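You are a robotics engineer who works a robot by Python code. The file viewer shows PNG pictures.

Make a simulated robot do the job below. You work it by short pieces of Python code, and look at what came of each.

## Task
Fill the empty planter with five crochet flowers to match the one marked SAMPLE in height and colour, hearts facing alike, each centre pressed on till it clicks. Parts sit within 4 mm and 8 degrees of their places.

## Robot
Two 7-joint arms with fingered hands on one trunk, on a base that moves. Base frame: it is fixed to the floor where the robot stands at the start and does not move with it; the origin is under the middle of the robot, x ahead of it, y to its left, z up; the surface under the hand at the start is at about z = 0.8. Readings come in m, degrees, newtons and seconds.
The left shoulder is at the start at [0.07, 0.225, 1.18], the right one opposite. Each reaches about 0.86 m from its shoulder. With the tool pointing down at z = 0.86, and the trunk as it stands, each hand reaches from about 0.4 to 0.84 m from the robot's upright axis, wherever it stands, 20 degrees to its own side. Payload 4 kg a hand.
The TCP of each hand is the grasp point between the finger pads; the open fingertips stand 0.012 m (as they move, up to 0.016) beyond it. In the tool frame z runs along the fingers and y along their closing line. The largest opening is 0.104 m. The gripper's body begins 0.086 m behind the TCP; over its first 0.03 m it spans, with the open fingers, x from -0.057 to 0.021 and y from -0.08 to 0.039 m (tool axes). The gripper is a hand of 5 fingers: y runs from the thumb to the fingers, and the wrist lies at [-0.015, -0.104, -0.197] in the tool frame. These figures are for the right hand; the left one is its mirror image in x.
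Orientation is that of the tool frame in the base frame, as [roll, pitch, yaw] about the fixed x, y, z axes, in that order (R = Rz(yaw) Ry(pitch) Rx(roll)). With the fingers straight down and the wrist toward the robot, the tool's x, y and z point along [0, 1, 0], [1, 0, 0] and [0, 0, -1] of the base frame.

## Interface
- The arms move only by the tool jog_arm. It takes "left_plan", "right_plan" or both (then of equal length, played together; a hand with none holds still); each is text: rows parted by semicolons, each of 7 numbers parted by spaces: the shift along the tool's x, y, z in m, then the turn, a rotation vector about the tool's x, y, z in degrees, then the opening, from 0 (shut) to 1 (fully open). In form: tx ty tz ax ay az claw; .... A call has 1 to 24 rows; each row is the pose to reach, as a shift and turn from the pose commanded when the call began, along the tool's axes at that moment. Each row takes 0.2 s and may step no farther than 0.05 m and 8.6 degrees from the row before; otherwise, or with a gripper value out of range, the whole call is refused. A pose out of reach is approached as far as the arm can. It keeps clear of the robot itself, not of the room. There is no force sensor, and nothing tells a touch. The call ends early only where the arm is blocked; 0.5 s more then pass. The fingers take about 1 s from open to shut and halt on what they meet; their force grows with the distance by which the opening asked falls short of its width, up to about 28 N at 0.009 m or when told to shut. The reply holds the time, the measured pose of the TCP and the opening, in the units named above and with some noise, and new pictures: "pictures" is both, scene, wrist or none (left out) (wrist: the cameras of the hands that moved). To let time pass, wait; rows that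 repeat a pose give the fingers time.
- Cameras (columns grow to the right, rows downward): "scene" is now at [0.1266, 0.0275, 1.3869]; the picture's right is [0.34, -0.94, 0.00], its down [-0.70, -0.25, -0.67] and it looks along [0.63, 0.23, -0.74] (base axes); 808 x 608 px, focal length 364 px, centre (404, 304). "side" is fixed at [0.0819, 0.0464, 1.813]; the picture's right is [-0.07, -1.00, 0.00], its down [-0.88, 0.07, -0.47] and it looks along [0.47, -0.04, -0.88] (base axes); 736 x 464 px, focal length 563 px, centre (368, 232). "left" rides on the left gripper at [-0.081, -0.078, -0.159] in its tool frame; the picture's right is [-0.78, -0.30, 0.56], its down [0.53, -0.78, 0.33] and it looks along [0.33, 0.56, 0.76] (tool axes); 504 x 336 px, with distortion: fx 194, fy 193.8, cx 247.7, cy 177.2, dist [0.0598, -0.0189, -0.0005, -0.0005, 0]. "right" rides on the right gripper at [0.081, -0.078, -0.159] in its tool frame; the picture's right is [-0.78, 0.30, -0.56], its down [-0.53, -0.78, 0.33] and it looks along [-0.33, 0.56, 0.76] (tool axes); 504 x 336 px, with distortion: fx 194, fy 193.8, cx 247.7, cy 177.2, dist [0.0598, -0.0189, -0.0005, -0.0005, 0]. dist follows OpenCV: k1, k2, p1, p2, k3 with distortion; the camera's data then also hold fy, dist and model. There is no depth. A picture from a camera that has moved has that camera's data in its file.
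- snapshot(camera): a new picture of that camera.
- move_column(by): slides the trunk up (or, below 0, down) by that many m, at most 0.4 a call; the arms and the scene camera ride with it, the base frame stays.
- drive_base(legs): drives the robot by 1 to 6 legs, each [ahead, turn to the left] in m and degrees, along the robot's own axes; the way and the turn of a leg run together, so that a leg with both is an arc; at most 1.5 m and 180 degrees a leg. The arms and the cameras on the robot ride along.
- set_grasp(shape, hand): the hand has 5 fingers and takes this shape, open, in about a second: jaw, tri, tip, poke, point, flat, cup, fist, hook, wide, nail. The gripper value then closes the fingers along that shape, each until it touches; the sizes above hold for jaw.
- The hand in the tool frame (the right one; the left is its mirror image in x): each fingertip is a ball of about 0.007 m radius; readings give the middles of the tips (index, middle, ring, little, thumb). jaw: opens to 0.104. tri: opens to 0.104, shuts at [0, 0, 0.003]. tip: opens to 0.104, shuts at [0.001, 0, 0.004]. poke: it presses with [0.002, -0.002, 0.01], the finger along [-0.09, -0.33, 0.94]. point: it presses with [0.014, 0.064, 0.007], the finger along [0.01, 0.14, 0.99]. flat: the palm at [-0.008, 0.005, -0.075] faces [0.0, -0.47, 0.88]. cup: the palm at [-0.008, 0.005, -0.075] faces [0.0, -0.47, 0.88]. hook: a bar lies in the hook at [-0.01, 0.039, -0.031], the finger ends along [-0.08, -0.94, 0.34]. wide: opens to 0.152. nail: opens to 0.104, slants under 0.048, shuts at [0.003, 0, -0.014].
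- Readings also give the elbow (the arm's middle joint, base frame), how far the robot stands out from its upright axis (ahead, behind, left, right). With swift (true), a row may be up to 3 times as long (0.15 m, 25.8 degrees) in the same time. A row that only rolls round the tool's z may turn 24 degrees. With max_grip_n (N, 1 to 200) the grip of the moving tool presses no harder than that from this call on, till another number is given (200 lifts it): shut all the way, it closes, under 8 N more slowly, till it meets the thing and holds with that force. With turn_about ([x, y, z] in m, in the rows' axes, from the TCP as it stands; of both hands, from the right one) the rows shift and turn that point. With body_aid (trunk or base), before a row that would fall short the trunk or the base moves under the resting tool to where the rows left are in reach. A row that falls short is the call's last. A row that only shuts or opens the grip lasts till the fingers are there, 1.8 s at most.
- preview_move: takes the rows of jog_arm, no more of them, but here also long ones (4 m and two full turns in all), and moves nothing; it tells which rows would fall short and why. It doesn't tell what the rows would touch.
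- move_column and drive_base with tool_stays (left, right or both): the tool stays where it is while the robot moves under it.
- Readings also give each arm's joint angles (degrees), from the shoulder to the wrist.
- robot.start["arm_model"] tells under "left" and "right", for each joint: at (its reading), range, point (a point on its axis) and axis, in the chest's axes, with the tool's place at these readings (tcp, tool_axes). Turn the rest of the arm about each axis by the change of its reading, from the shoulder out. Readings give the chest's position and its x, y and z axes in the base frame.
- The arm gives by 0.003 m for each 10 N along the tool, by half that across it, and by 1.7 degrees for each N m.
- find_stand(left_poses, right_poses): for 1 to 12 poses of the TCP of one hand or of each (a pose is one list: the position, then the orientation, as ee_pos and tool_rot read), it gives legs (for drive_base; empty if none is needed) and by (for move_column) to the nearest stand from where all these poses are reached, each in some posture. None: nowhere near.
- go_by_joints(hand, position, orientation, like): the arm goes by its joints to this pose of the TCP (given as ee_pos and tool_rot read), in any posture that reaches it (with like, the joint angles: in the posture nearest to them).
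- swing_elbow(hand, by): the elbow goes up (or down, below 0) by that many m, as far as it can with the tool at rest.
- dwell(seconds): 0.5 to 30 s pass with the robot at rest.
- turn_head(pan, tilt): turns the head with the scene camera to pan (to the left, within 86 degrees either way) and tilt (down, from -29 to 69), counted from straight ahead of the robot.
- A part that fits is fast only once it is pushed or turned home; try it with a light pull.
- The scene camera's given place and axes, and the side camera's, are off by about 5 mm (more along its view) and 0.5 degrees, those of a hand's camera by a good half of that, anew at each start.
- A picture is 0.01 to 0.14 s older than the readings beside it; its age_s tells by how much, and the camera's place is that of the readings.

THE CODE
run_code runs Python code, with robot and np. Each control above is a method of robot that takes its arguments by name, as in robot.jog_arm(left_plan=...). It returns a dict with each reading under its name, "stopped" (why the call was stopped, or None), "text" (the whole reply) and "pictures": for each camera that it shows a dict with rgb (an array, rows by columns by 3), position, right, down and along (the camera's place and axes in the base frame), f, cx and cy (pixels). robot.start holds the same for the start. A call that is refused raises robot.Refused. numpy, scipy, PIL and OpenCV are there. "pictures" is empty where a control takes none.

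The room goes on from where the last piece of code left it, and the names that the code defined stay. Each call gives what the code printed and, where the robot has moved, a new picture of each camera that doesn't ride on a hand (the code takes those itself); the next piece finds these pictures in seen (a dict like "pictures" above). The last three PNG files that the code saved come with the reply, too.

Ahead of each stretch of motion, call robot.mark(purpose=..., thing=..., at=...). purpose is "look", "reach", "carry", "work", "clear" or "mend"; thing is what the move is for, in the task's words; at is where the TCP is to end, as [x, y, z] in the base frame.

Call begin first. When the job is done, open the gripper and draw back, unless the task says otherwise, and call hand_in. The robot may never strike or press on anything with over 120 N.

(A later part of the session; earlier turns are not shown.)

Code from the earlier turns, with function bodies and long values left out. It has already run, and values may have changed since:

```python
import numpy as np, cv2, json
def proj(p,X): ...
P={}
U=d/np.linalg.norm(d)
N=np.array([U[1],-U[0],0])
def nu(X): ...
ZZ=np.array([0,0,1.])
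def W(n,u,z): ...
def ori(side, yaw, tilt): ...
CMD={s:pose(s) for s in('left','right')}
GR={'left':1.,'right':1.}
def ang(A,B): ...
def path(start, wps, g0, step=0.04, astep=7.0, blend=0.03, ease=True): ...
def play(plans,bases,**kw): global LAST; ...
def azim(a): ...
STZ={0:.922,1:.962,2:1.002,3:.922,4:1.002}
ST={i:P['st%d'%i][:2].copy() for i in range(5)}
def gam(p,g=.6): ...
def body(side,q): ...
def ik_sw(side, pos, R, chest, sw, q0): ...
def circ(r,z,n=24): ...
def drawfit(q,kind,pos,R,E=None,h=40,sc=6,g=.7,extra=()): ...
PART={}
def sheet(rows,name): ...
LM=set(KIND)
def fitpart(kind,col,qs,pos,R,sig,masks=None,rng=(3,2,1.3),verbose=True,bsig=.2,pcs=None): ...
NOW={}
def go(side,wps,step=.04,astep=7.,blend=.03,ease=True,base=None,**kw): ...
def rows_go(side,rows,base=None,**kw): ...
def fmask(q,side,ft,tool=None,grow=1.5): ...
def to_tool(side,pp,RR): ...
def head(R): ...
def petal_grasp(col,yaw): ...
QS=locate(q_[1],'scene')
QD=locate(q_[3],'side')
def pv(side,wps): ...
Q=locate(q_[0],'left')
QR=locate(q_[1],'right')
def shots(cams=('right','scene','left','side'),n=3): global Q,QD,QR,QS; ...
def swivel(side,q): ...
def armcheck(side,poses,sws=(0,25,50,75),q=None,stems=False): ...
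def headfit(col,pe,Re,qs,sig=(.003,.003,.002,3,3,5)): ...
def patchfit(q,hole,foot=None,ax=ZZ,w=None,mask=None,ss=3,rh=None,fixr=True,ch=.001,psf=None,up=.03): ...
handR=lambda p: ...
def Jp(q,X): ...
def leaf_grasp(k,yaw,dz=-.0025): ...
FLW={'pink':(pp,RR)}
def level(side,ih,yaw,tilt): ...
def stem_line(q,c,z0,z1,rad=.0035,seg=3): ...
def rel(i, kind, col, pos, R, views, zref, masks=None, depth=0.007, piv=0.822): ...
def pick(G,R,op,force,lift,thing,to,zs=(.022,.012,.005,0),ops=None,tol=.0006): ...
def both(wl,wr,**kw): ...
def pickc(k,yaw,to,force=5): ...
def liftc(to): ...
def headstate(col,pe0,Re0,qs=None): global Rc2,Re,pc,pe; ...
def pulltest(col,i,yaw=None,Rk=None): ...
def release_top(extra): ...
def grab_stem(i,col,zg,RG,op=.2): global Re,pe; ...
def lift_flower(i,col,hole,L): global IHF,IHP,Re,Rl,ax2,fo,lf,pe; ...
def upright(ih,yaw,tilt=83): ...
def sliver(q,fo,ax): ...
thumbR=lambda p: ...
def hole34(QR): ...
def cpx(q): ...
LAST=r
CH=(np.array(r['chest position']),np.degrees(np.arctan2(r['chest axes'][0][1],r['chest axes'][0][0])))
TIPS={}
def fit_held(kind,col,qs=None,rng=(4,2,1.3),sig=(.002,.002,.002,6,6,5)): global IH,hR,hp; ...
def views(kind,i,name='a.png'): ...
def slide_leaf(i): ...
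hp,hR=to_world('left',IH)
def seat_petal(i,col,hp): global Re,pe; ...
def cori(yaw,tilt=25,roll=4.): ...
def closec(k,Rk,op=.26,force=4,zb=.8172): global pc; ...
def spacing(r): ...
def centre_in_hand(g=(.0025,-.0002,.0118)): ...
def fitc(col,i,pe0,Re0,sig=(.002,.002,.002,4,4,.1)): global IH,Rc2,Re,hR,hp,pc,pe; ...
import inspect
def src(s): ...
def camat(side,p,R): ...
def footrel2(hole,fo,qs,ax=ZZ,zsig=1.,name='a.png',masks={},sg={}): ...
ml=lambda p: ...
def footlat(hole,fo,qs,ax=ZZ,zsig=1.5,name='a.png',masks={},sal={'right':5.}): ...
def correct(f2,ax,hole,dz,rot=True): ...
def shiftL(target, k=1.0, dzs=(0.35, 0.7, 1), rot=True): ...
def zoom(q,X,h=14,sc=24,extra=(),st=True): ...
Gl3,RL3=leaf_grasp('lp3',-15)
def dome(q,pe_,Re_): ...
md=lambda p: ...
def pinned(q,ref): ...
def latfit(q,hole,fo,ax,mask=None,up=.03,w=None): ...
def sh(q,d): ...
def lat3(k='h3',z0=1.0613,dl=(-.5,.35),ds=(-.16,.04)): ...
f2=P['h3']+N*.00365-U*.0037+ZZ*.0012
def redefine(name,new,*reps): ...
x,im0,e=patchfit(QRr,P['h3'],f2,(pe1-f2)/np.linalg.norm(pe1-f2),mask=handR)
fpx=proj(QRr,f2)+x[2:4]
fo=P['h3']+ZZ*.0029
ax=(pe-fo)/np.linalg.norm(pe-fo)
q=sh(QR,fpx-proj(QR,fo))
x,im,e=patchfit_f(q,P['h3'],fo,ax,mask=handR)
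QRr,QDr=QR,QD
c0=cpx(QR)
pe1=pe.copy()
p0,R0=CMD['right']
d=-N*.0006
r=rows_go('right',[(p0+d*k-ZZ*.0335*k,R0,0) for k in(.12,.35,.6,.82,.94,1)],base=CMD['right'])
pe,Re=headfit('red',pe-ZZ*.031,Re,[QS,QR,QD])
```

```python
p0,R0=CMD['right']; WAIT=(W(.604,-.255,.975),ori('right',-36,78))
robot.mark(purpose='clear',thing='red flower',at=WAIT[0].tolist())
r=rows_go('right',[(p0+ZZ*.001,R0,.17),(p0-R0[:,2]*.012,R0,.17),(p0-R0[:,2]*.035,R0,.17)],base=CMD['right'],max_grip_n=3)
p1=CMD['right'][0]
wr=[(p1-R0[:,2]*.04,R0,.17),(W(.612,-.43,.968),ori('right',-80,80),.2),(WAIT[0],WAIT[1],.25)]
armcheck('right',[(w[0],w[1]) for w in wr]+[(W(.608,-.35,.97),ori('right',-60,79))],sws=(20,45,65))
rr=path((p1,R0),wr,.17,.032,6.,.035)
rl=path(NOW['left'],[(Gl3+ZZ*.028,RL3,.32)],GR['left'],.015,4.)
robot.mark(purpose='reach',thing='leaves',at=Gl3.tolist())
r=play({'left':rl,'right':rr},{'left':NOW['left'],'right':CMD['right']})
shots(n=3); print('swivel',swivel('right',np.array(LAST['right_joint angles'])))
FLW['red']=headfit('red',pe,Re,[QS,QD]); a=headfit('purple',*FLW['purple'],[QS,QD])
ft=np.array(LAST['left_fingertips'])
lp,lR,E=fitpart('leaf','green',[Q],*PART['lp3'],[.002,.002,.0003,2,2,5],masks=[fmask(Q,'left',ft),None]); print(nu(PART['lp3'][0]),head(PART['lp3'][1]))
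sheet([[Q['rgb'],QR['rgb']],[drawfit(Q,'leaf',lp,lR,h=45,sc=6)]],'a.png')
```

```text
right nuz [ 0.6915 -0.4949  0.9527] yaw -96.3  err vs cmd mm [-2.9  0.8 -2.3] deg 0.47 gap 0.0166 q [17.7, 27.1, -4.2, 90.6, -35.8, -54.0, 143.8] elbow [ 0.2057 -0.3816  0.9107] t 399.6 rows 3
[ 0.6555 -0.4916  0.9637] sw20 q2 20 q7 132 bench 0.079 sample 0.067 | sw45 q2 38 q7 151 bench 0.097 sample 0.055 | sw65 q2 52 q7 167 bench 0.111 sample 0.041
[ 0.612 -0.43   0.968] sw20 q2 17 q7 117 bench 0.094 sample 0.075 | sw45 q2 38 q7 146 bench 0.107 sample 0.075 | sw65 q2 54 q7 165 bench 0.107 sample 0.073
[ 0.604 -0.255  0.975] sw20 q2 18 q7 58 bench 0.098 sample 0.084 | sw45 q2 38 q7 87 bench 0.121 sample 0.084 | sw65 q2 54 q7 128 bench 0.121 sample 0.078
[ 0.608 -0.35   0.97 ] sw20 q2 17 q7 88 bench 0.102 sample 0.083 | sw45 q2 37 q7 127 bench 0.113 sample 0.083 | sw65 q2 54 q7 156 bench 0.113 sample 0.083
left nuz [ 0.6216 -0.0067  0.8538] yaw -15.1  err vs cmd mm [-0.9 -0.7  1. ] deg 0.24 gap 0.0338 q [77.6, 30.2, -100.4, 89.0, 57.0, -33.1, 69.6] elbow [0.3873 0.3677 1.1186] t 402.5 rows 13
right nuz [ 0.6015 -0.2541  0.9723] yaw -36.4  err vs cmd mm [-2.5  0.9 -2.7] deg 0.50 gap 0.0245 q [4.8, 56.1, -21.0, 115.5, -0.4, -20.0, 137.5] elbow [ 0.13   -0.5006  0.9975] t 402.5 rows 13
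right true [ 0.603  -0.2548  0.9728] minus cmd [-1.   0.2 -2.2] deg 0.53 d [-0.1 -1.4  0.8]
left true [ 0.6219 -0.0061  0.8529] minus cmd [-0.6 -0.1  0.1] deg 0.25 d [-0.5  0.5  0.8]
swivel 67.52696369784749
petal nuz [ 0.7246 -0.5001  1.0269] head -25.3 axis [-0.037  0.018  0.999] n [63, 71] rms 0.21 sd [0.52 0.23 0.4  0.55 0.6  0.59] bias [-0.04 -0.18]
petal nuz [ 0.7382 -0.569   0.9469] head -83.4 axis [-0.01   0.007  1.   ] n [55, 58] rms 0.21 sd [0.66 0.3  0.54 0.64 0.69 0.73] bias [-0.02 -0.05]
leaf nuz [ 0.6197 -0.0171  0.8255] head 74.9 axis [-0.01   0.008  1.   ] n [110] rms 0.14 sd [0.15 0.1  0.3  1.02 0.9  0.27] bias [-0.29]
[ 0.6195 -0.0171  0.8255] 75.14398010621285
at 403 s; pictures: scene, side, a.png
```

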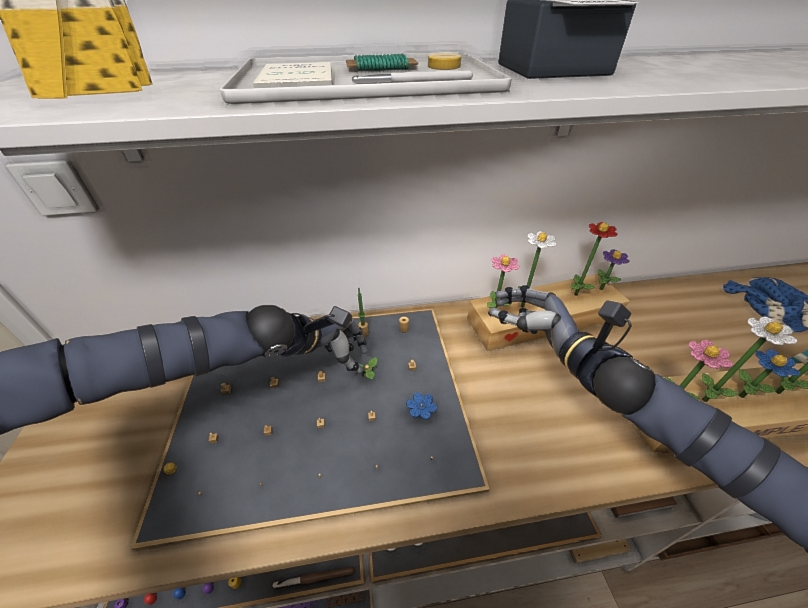

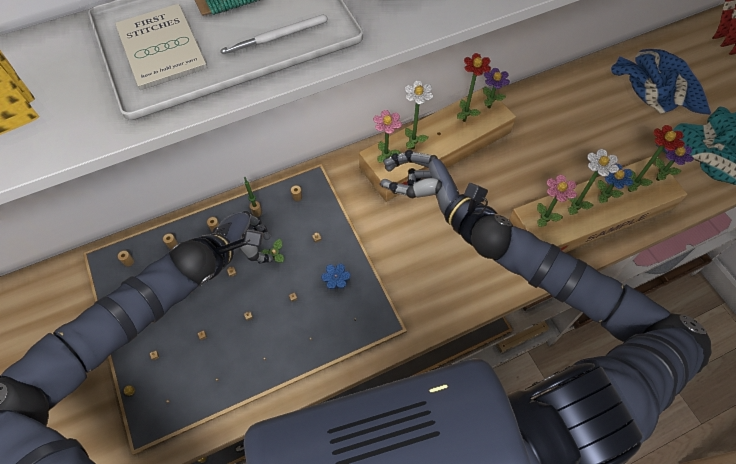

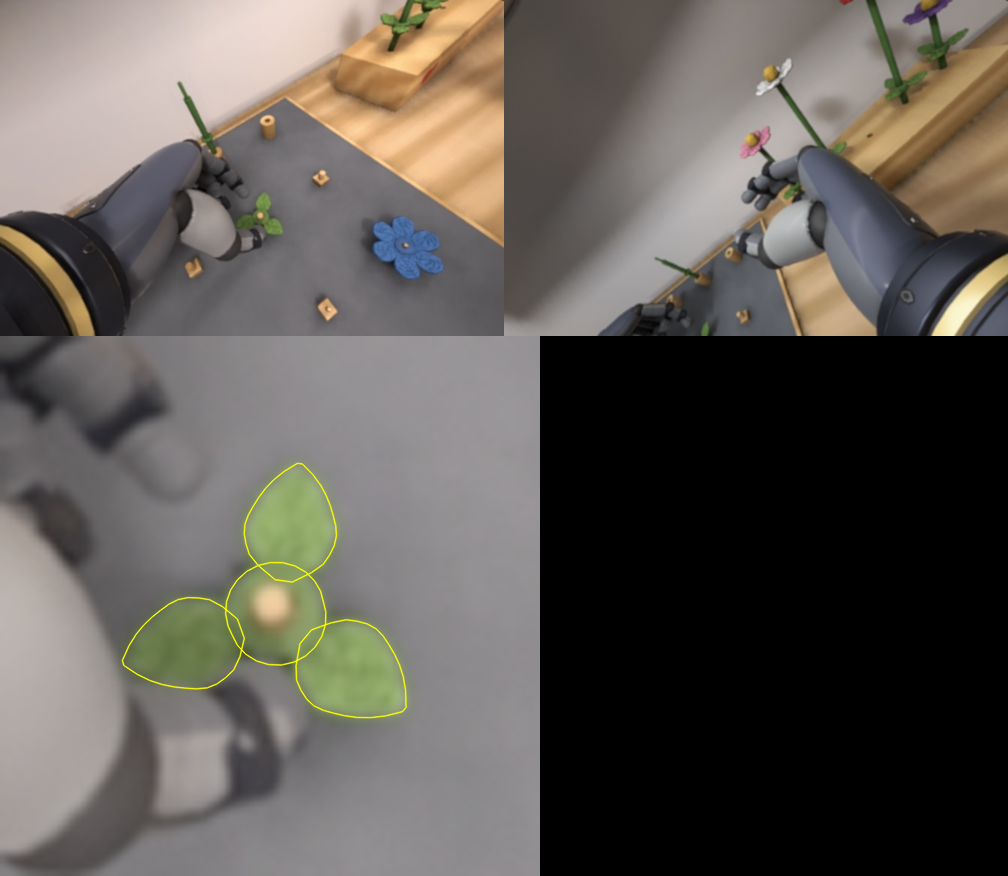

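```python
r=pick(Gl3,RL3,.32,6,.028,'leaves',np.r_[ST[3],.875],zs=(.018,.009,.003,0))
LM.discard('lp3')
if r:
    shots(('left','right','scene'),n=3); IH=to_tool('left',PART['lp3'][0]+ZZ*.028,PART['lp3'][1]); E=fit_held('leaf','green',[Q,QS]); print(spacing(LAST))
    sheet([[drawfit(Q,'leaf',hp,hR,h=45,sc=6),drawfit(QS,'leaf',hp,hR,h=24,sc=11)]],'a.png')
```

```text
left nuz [ 0.6235 -0.0049  0.825 ] yaw -15.0  err vs cmd mm [1.  1.1 0.2] deg 0.19 gap 0.0338 q [74.4, 29.1, -100.5, 86.0, 54.8, -30.8, 69.2] elbow [0.3917 0.3608 1.1015] t 403.6 rows 4
left true [ 0.6226 -0.0055  0.8242] minus cmd [ 0.1  0.5 -0.6] deg 0.20 d [1.1 0.6 0.3]
off mm [-0.09 -0.48  0.62]
left nuz [ 0.6235 -0.0065  0.8271] yaw -14.9  err vs cmd mm [ 1.  -0.5  2.3] deg 0.65 gap 0.0074 q [74.3, 29.1, -100.2, 86.5, 53.2, -31.5, 70.2] elbow [0.3917 0.3608 1.1015] t 406.0 rows 2
[-0.0016, 0.0103, 0.0037] [0.0012, -0.0132, 0.0031]
left nuz [ 0.6225 -0.0049  0.854 ] yaw -15.0  err vs cmd mm [-0.   1.1  1.2] deg 0.48 gap 0.006 q [78.3, 30.2, -100.7, 89.3, 56.6, -33.4, 70.0] elbow [0.3889 0.3657 1.1178] t 408.1 rows 4
left true [ 0.6236 -0.0054  0.8537] minus cmd [1.1 0.6 0.9] deg 0.49 d [-0.1 -0.8  0.9]
right true [ 0.6031 -0.2549  0.9732] minus cmd [-0.9  0.1 -1.8] deg 0.53 d [-0.2 -1.3  0.7]
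leaf nuz [ 0.6192 -0.0185  0.8545] head 72.7 axis [0.023 0.01  1.   ] n [109, 40] rms 0.22 sd [0.27 0.09 0.55 0.78 0.71 0.24] bias [-0.21 -0.  ]
in hand [-0.0129 -0.0008  0.005 ]
20.9
at 408 s; pictures: scene, side, a.png
```

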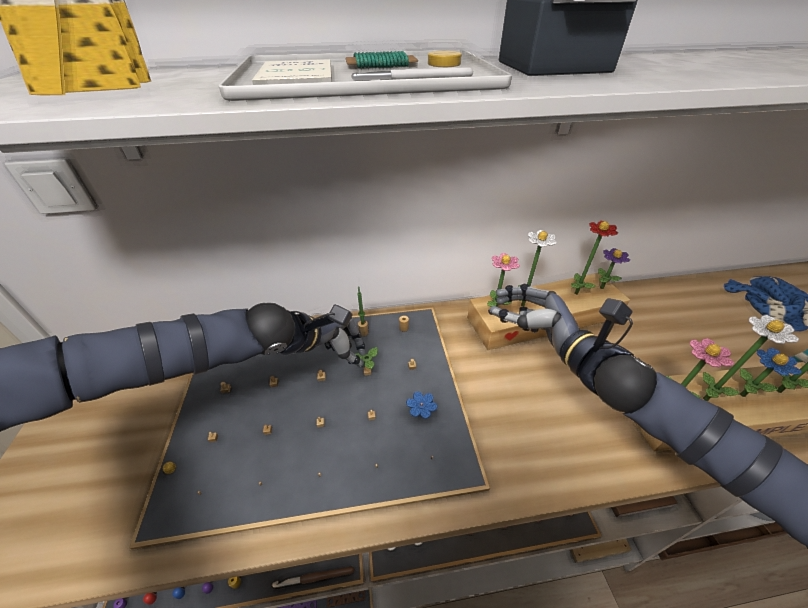

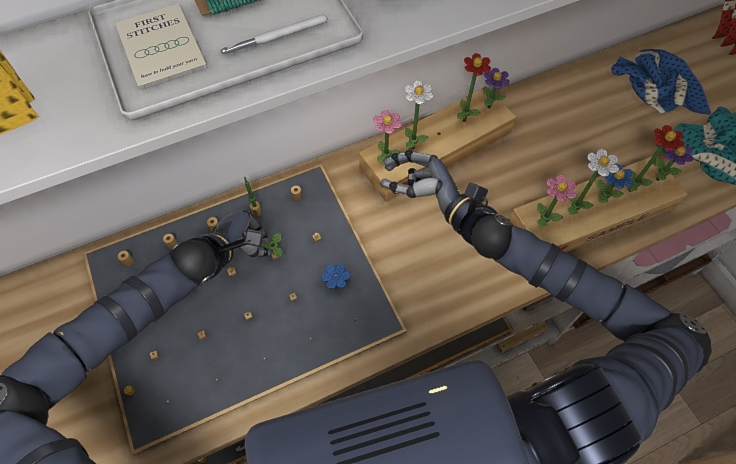

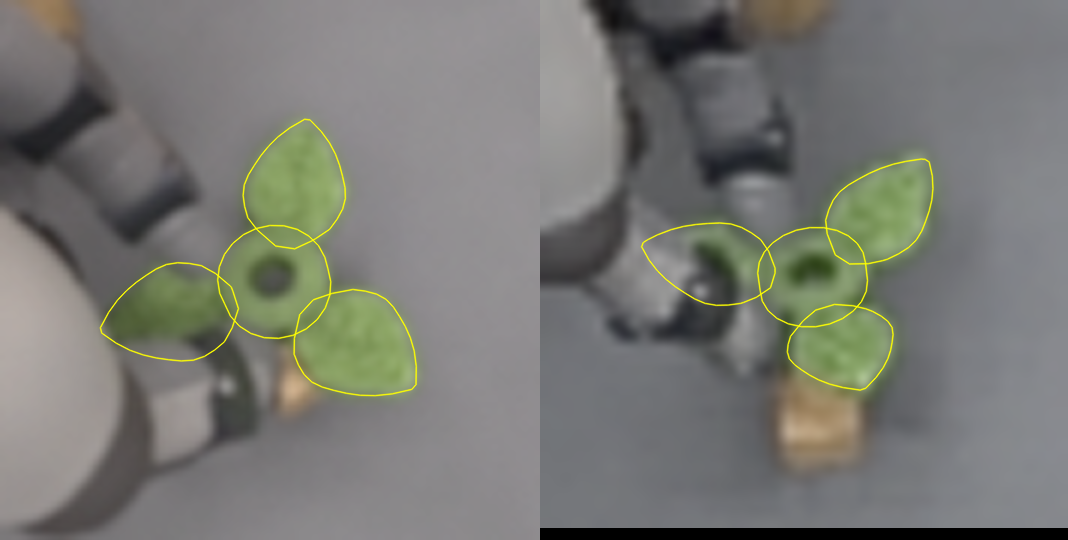

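```python
IH=(np.array([-.0124,-.0004,.0058]),IH[1])
RH=level('left',IH,44,25); tgt=TIPS[3]+ZZ*.014; H=tgt-RH@IH[0]; print(nu(H))
wl=[(W(.655,-.006,H[2]+.002),level('left',IH,25,25),0),(H,RH,0)]; print(pv('left',wl+[(H-ZZ*.078,RH,0)]))
r=go('left',wl,step=.03,astep=7,blend=.03)
shots(n=4); E=fit_held('leaf','green'); views('leaf',3)
off=rel(3,'leaf','green',hp,hR,[(Q,.872,.895),(QS,.88,.915),(QR,.88,.915)],STZ[3]); print(nu(hp-TIPS[3])*1000)
```

```text
[ 0.721  -0.0067  0.9538]
every row is in reach
left nuz [ 0.7199 -0.0066  0.9545] yaw 44.0  err vs cmd mm [-1.1  0.1  0.6] deg 0.05 gap 0.0065 q [82.5, 10.1, -88.7, 74.2, 38.9, -82.3, 120.1] elbow [0.425  0.2571 1.1401] t 410.7 rows 10
right true [ 0.6031 -0.2545  0.9736] minus cmd [-0.9  0.5 -1.4] deg 0.54 d [-0.5 -1.4  0.8]
left true [ 0.7197 -0.008   0.9539] minus cmd [-1.3 -1.2  0. ] deg 0.04 d [ 1.2  0.8 -0.1]
leaf nuz [ 0.7287 -0.0185  0.953 ] head 130.0 axis [-0.013 -0.018  1.   ] n [96, 9, 28] rms 0.21 sd [0.11 0.14 0.23 0.65 0.6  0.25] bias [0.08 0.   0.04]
in hand [-0.0123 -0.0008  0.0063]
left az 43 part 0.29 stem -3.74 [-2.12 -2.87] n 112
scene az 1 part 1.44 stem -0.12 [-0.07 -0.12 -0.1 ] n 35
right az 48 part -0.22 stem -0.11 [-0.12 -0.12 -0.01] n 35
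part - stem mm [ 2.11 -1.88] stem lean [-3.34  0.45] sd [0.35 0.27]
[-1.5068 -1.6185 13.4975]
at 411 s; pictures: scene, side, a.png
```

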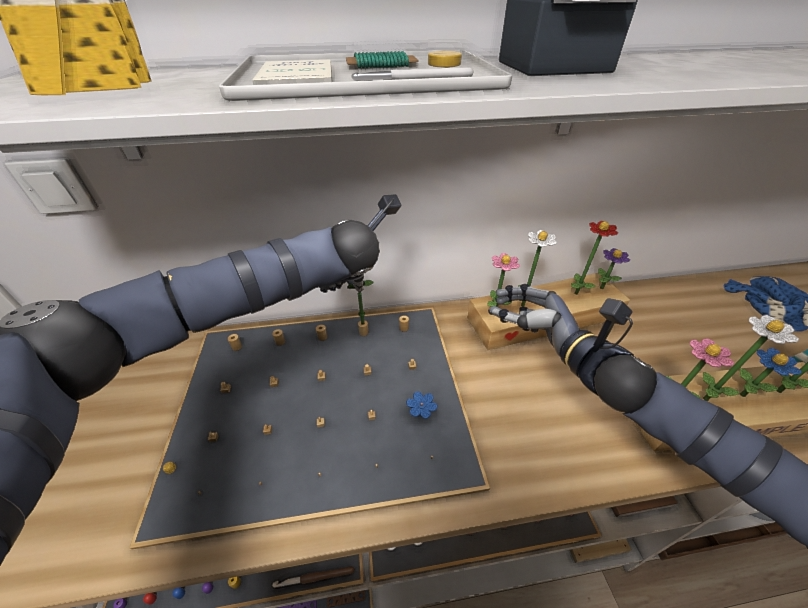

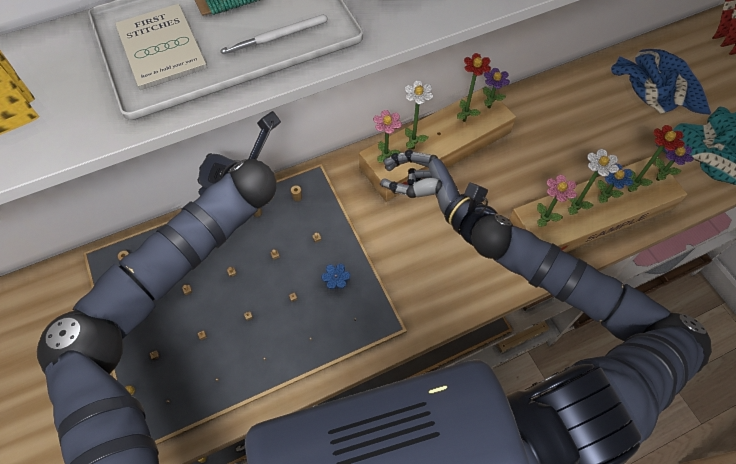

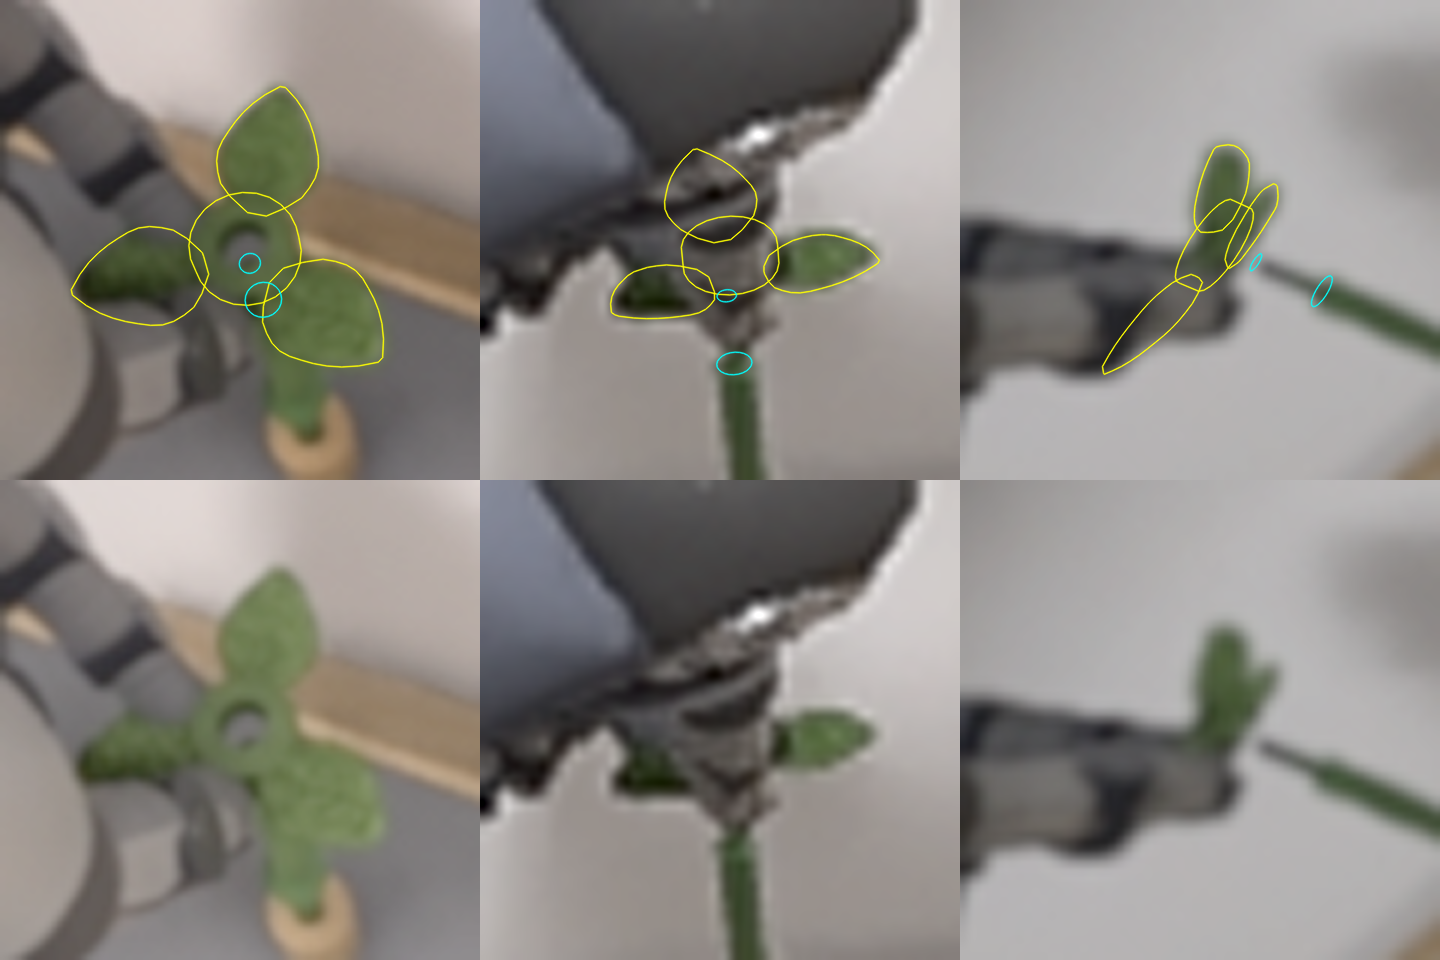

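```python
tgt=np.r_[TIPS[3][:2],STZ[3]+.0105]
r=shiftL(tgt,.7,(.12,.45,.8,1))
shots(n=6); E=fit_held('leaf','green'); views('leaf',3)
off=rel(3,'leaf','green',hp,hR,[(QS,.875,.90),(QR,.88,.912)],STZ[3]); print(nu(hp-TIPS[3])*1000)
sheet([zoom(Q,hp,extra=[hp+circ(.0041,0),hp+circ(.0041,-.008),TIPS[3]+circ(.0018,0),TIPS[3]+circ(.0035,-.0175)])],'b.png')
```

```text
left nuz [ 0.7215 -0.0057  0.9349] yaw 44.0  err vs cmd mm [-1.  -0.6  1.6] deg 0.05 gap 0.0069 q [80.4, 10.2, -89.4, 72.9, 38.0, -79.9, 120.9] elbow [0.4238 0.2563 1.1288] t 411.8 rows 4
right true [ 0.6032 -0.2548  0.9733] minus cmd [-0.8  0.2 -1.7] deg 0.53 d [-0.4 -1.3  0.9]
left true [ 0.721  -0.0066  0.9342] minus cmd [-1.5 -1.5  0.9] deg 0.05 d [0.6 1.  0.1]
leaf nuz [ 0.7308 -0.016   0.932 ] head 129.2 axis [0.037 0.022 0.999] n [96, 4, 29] rms 0.22 sd [0.12 0.15 0.26 0.63 0.62 0.25] bias [ 0.17 -0.02  0.01]
in hand [-0.0116  0.0004  0.0075]
scene az 1 part -0.22 stem -0.04 [-0.08  0.05 -0.06] n 30
right az 48 part -0.19 stem -0.12 [-0.09 -0.07 -0.11] n 30
part - stem mm [0.05 0.17] stem lean [-0.11  0.04] sd [0.47 0.28]
[ 0.5125  0.8153 -7.4881]
at 412 s; pictures: scene, side, a.png, b.png
```

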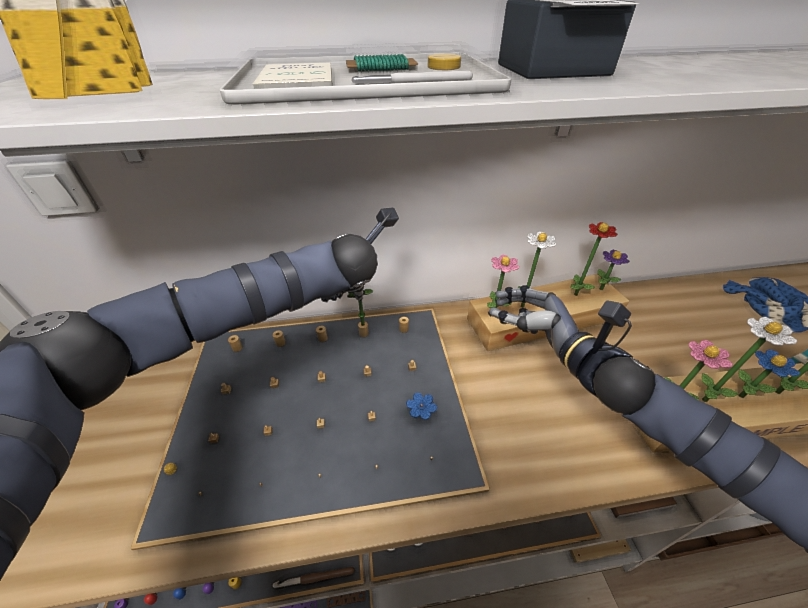

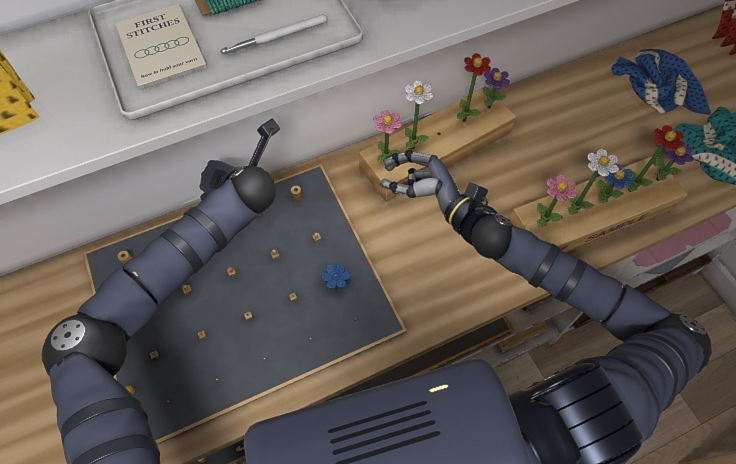

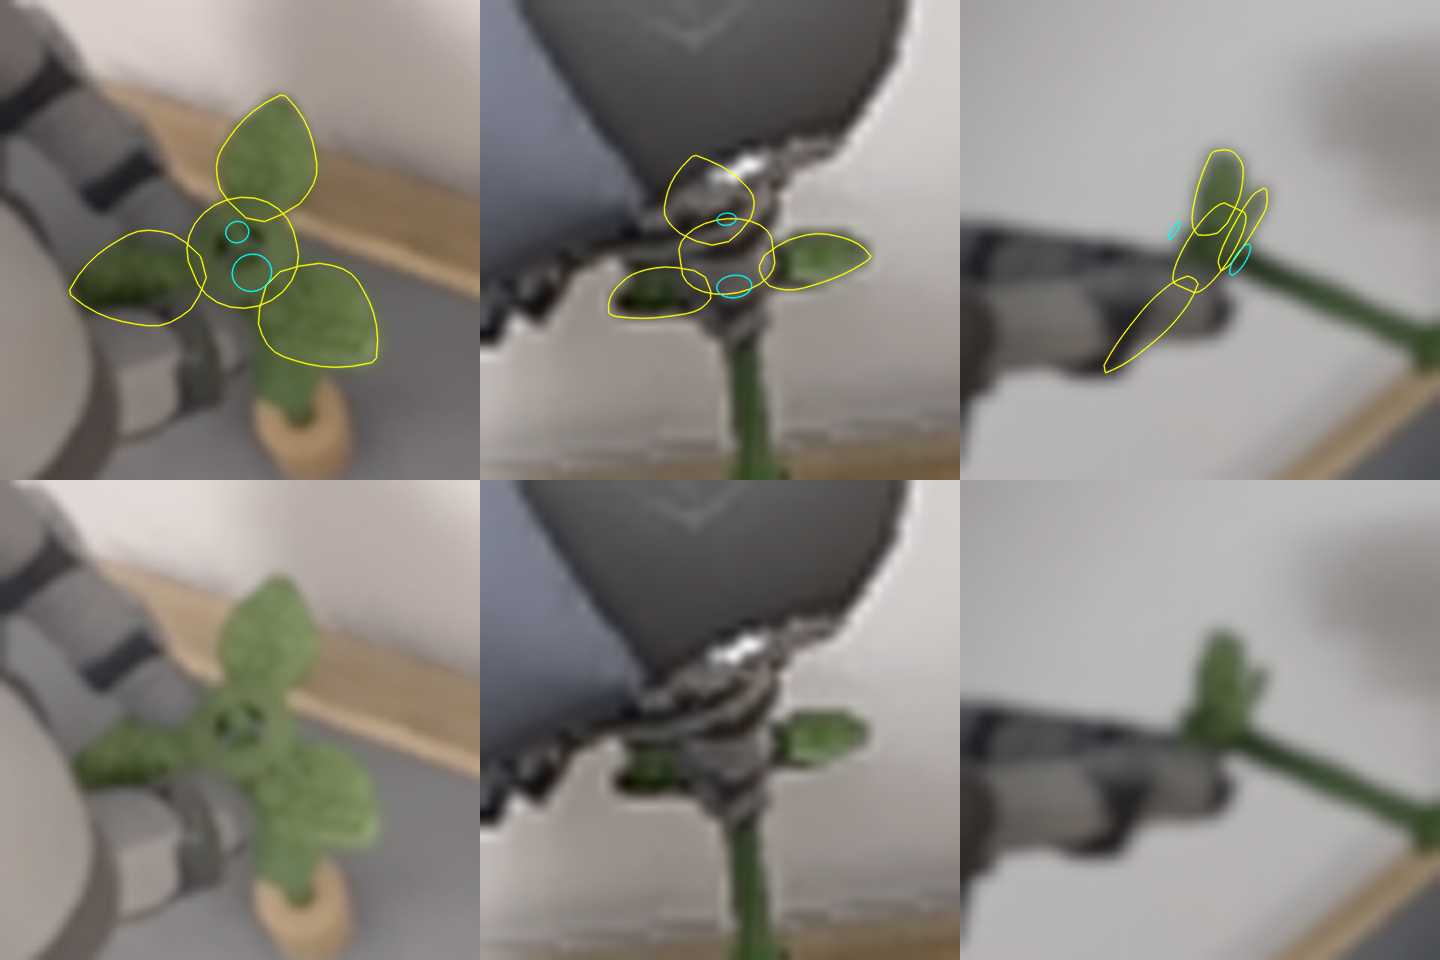

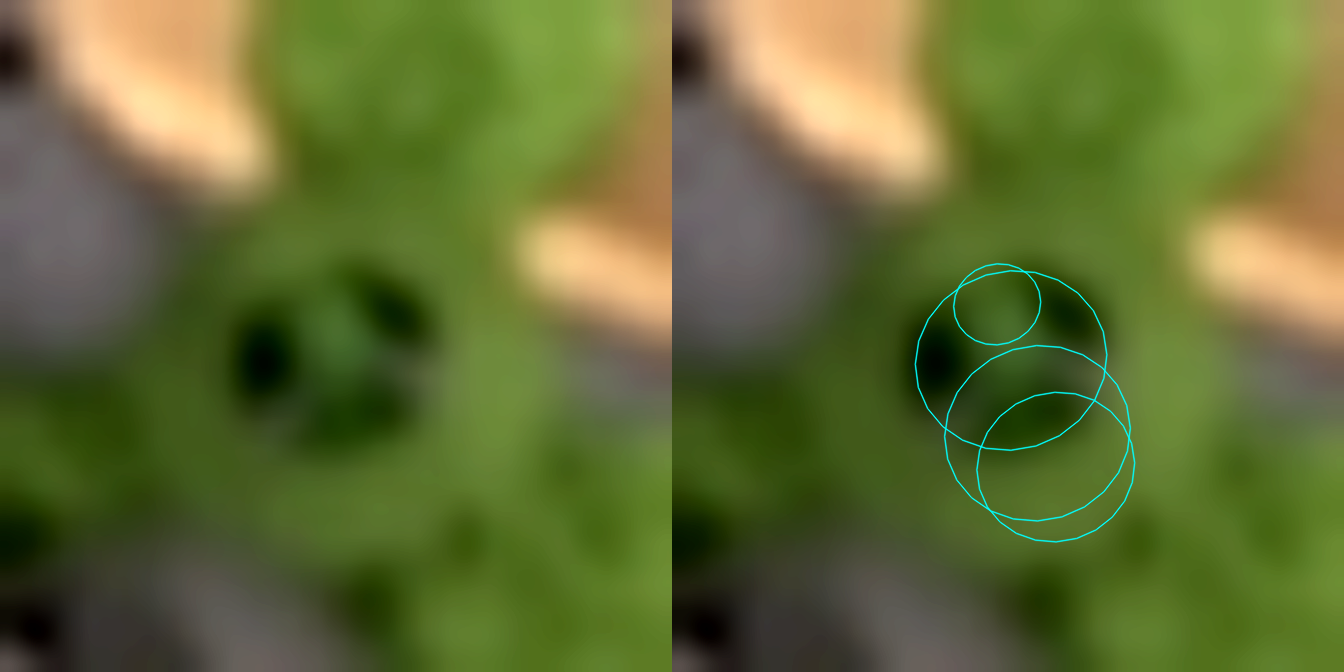

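```python
IH0=IH; p0,R0=CMD['left']; d=-N*.0001-U*.0003; Qb=Q
r=rows_go('left',[(p0+d-ZZ*.002,R0,0),(p0+d-ZZ*.0065,R0,0)],base=CMD['left'])
shots(n=3); E=fit_held('leaf','green',[Q,QR]); views('leaf',3); print('slip mm',(IH[0]-IH0[0])*1000,'deg',ang(IH[1],IH0[1]),nu(hp-TIPS[3])*1000,spacing(LAST))
```

```text
left nuz [ 0.7207 -0.0061  0.9277] yaw 43.9  err vs cmd mm [-1.7 -0.7  0.9] deg 0.18 gap 0.0069 q [79.8, 10.1, -89.6, 72.8, 37.5, -79.6, 121.2] elbow [0.4266 0.2531 1.1284] t 412.7 rows 2
right true [ 0.6033 -0.2547  0.9733] minus cmd [-0.7  0.3 -1.7] deg 0.54 d [-0.4 -1.3  0.8]
left true [ 0.7208 -0.0067  0.9273] minus cmd [-1.6 -1.3  0.5] deg 0.18 d [0.6 0.3 0.2]
leaf nuz [ 0.7301 -0.0165  0.926 ] head 129.1 axis [0.022 0.03  0.999] n [93, 29] rms 0.24 sd [0.12 0.16 0.3  0.68 0.71 0.25] bias [ 0.17 -0.05]
in hand [-0.0119 -0.0001  0.0065]
slip mm [-0.3093 -0.5217 -0.9134] deg 1.0280813818390981 [ -0.1825   0.3838 -13.4617] 21.3
at 413 s; pictures: scene, side, a.png
```

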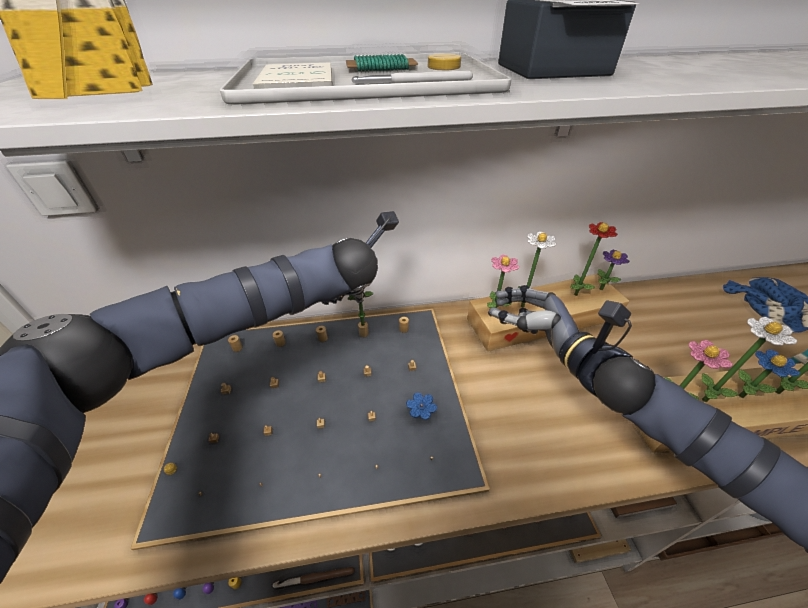

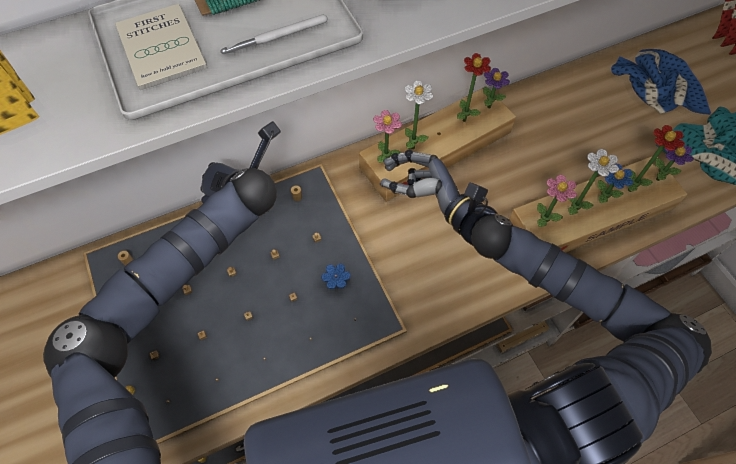

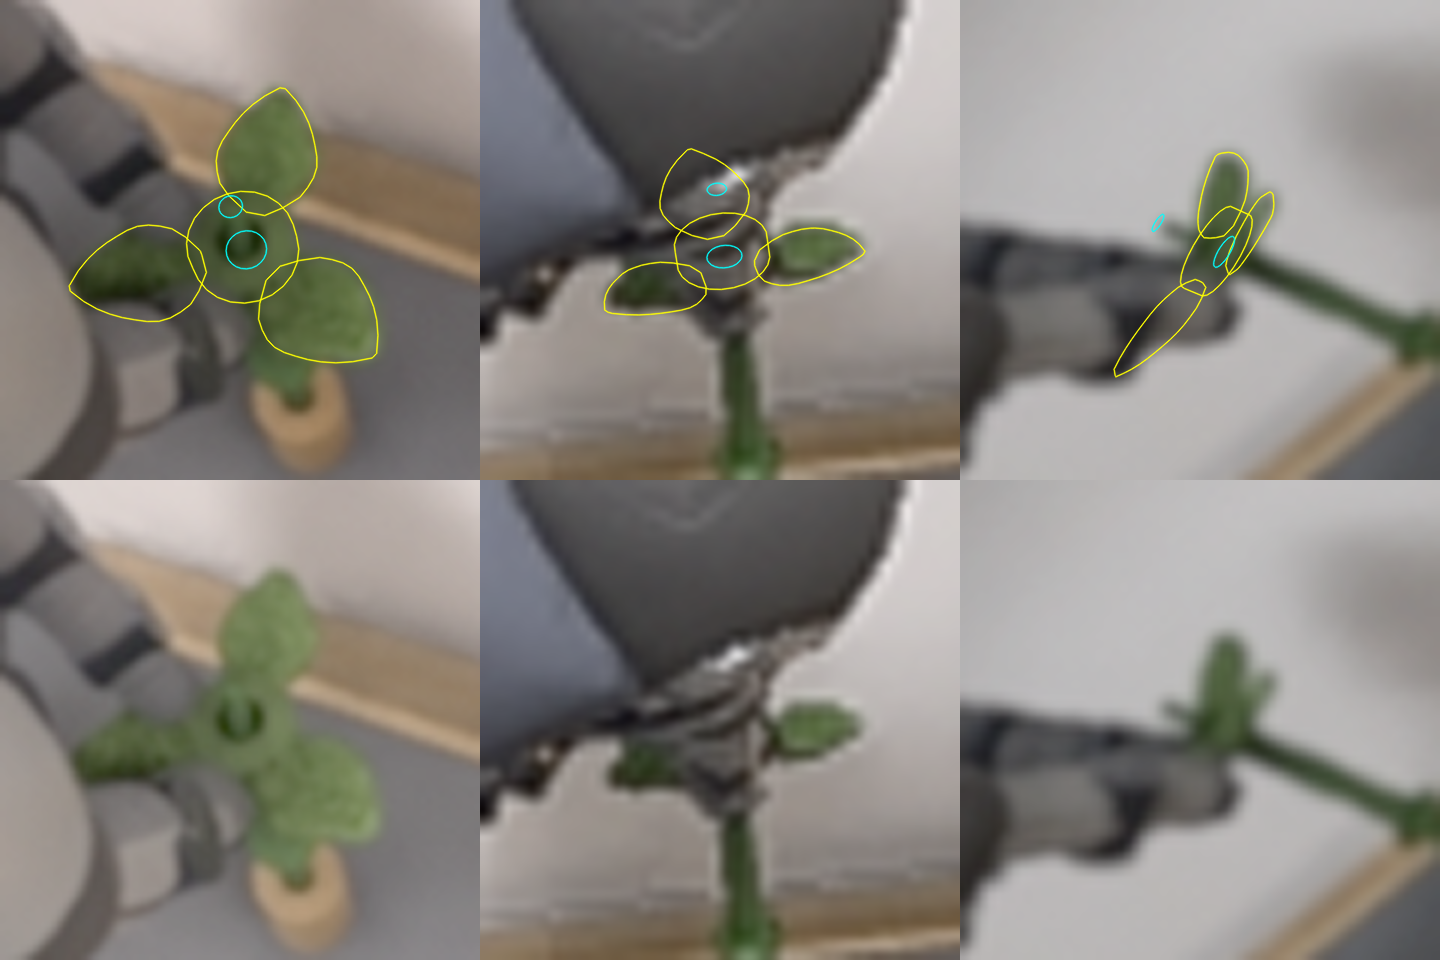

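```python
r=slide_leaf(3); print(nu(hp-np.r_[ST[3],.875])*1000,spacing(LAST)); LM.discard('stem3')
for yaw in(head(PART['blue'][1])+30,head(PART['blue'][1])-30):
    Gp,Rp=petal_grasp('blue',yaw); print(yaw,pv('left',[(W(.66,.01,.91),NOW['left'][1],.3),(Gp+ZZ*.03,Rp,.6),(Gp,Rp,.6)]))
    qq,e=ik_sw('left',Gp,Rp,CH,swivel('left',np.array(LAST['left_joint angles'])),np.array(LAST['left_joint angles'])); print(qq.round(),{k:v.round(3) for k,v in body('left',qq).items()})
print(body('right',np.array(LAST['right_joint angles'])))
sheet([[drawfit(Q,'leaf',hp,hR,h=45,sc=6),drawfit(QR,'leaf',hp,hR,h=30,sc=8)]],'a.png')
```

```text
left nuz [ 0.7224 -0.0065  0.8787] yaw 43.9  err vs cmd mm [ 0.1 -0.7  1.5] deg 0.14 gap 0.0073 q [76.1, 8.8, -92.3, 69.4, 34.5, -75.4, 123.5] elbow [0.4199 0.248  1.1058] t 414.3 rows 6
right true [ 0.6028 -0.2541  0.9733] minus cmd [-1.2  0.9 -1.7] deg 0.55 d [-0.8 -0.5  0.6]
left true [ 0.7211 -0.0078  0.8769] minus cmd [-1.3 -2.1 -0.3] deg 0.13 d [0.9 2.3 0.4]
leaf nuz [ 0.7301 -0.0181  0.8765] head 130.5 axis [0.028 0.031 0.999] n [94, 1, 26] rms 0.37 sd [0.12 0.18 0.35 0.68 0.72 0.26] bias [ 0.11 -0.01 -0.05]
in hand [-0.0123 -0.0006  0.0058]
[ 0.1698 -1.0567  1.5368] 22.3
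40.039688565463024 every row is in reach
[  71.    1. -105.   96.   29.  -95.  151.] {'tcp': array([ 0.518, -0.106,  0.828]), 'cam': array([ 0.463, -0.161,  1.006]), 'wrist': array([ 0.376, -0.099,  1.001]), 'elbow': array([0.411, 0.201, 1.073]), 'thumb': array([ 0.472, -0.144,  0.828]), 'fing': array([ 0.556, -0.05 ,  0.82 ])}
-19.960311434536976 every row is in reach
[ 70.  21. -98.  99.  36. -44.  87.] {'tcp': array([ 0.52 , -0.105,  0.828]), 'cam': array([ 0.445, -0.085,  1.006]), 'wrist': array([0.455, 0.021, 1.001]), 'elbow': array([0.395, 0.318, 1.072]), 'thumb': array([ 0.464, -0.085,  0.828]), 'fing': array([ 0.587, -0.111,  0.82 ])}
{'tcp': array([ 0.6025, -0.2539,  0.9752]), 'cam': array([ 0.4569, -0.3192,  1.0869]), 'wrist': array([ 0.4017, -0.3494,  1.0006]), 'elbow': array([ 0.1311, -0.5019,  0.9985]), 'thumb': array([ 0.5543, -0.2182,  0.9751]), 'fing': array([ 0.6524, -0.2959,  0.9558])}
at 414 s; pictures: scene, side, a.png
```

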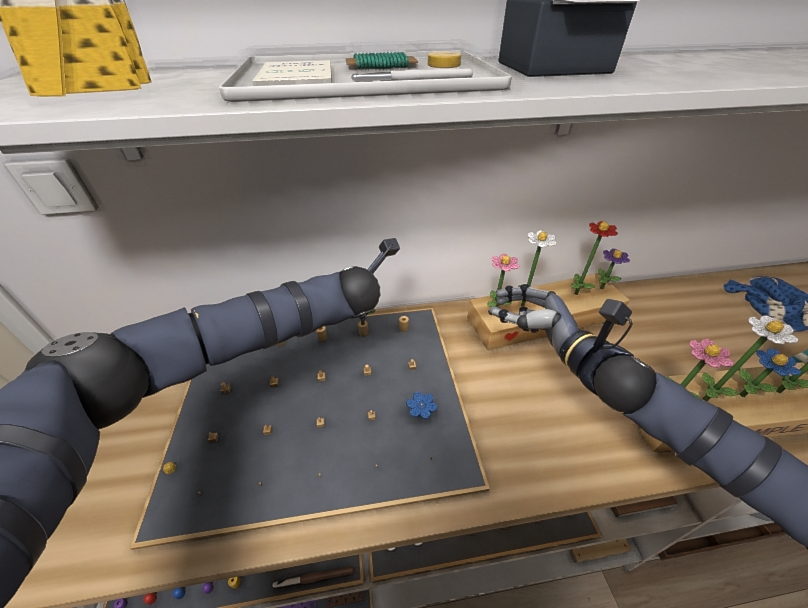

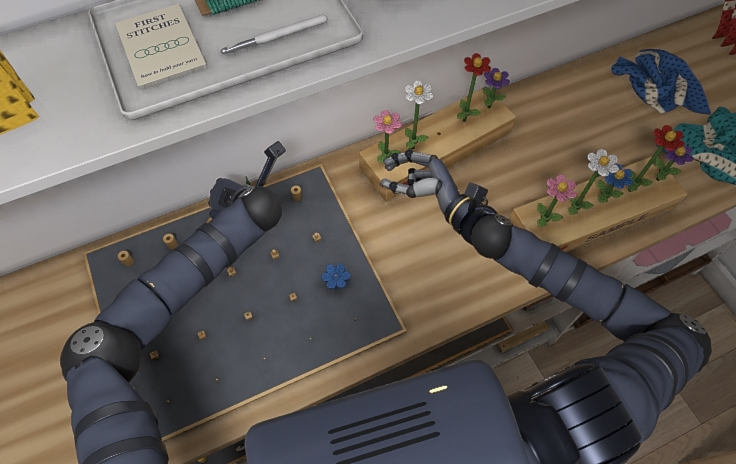

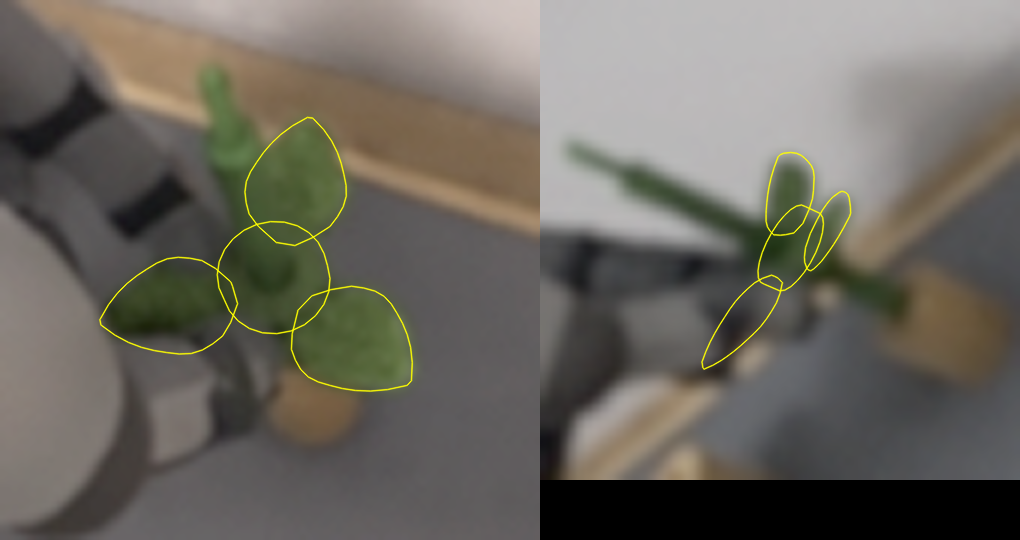

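```python
Gp,Rp=petal_grasp('blue',head(PART['blue'][1])+30)
p0,R0=CMD['left']; p0=p0-ZZ*.001
wl=[(p0+azim(146)*.022+ZZ*.014,R0,.24),(W(.665,.008,.905),ori('left',43,25),.26),(Gp+ZZ*.05+U*.02+N*.025,Rp,.6),(Gp+ZZ*.03,Rp,.6)]
robot.mark(purpose='clear',thing='leaves',at=wl[1][0].tolist())
r=rows_go('left',[(p0,R0,.24),(p0+azim(146)*.008+ZZ*.005,R0,.24)],base=CMD['left'])
robot.mark(purpose='reach',thing='blue petals',at=Gp.tolist())
r=go('left',wl,base=CMD['left'],step=.032,blend=.03)
shots(n=3); ft=np.array(LAST['left_fingertips'])
pp,pR,E=fitpart('petal','blue',[Q],*PART['blue'],[.002,.002,.0003,2,2,5],masks=[fmask(Q,'left',ft)]); print(nu(PART['blue'][0]))
lf3=fitpart('leaf','green',[QS,QR,Q],np.r_[ST[3],.875],hR,[.002,.002,.003,3,3,10],rng=(5,3,2,1.3))
sheet([[Q['rgb'],drawfit(Q,'petal',pp,pR,h=45,sc=4),drawfit(QR,'leaf',*lf3[:2],h=24,sc=7)]],'a.png')
```

```text
left nuz [ 0.7146 -0.003   0.8823] yaw 43.9  err vs cmd mm [-1.1 -1.7  1.1] deg 0.09 gap 0.0259 q [76.2, 10.5, -92.0, 72.5, 34.3, -76.7, 124.2] elbow [0.4173 0.2548 1.1015] t 416.0 rows 2
left nuz [ 0.5178 -0.1076  0.8587] yaw 40.1  err vs cmd mm [-0.4 -1.9  0.5] deg 0.17 gap 0.0602 q [69.8, 1.5, -98.2, 98.5, 27.7, -100.1, 146.7] elbow [0.4106 0.2064 1.0665] t 418.4 rows 10
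right true [ 0.6032 -0.2545  0.9735] minus cmd [-0.8  0.5 -1.5] deg 0.54 d [-0.6 -1.3  0.9]
left true [ 0.5163 -0.1081  0.8588] minus cmd [-1.9 -2.4  0.7] deg 0.18 d [-0.1  1.3 -0.9]
petal nuz [ 0.5195 -0.1069  0.8258] head 10.2 axis [ 0.025 -0.001  1.   ] n [92] rms 0.23 sd [0.14 0.15 0.3  0.98 1.05 0.36] bias [-0.22]
[ 0.5195 -0.1072  0.8258]
leaf nuz [ 0.7292 -0.0172  0.8755] head 130.7 axis [-0.002 -0.012  1.   ] n [56, 57, 79] rms 0.36 sd [0.31 0.32 0.25 0.45 0.46 0.46] bias [0.13 0.09 0.3 ]
at 418 s; pictures: scene, side, a.png
```

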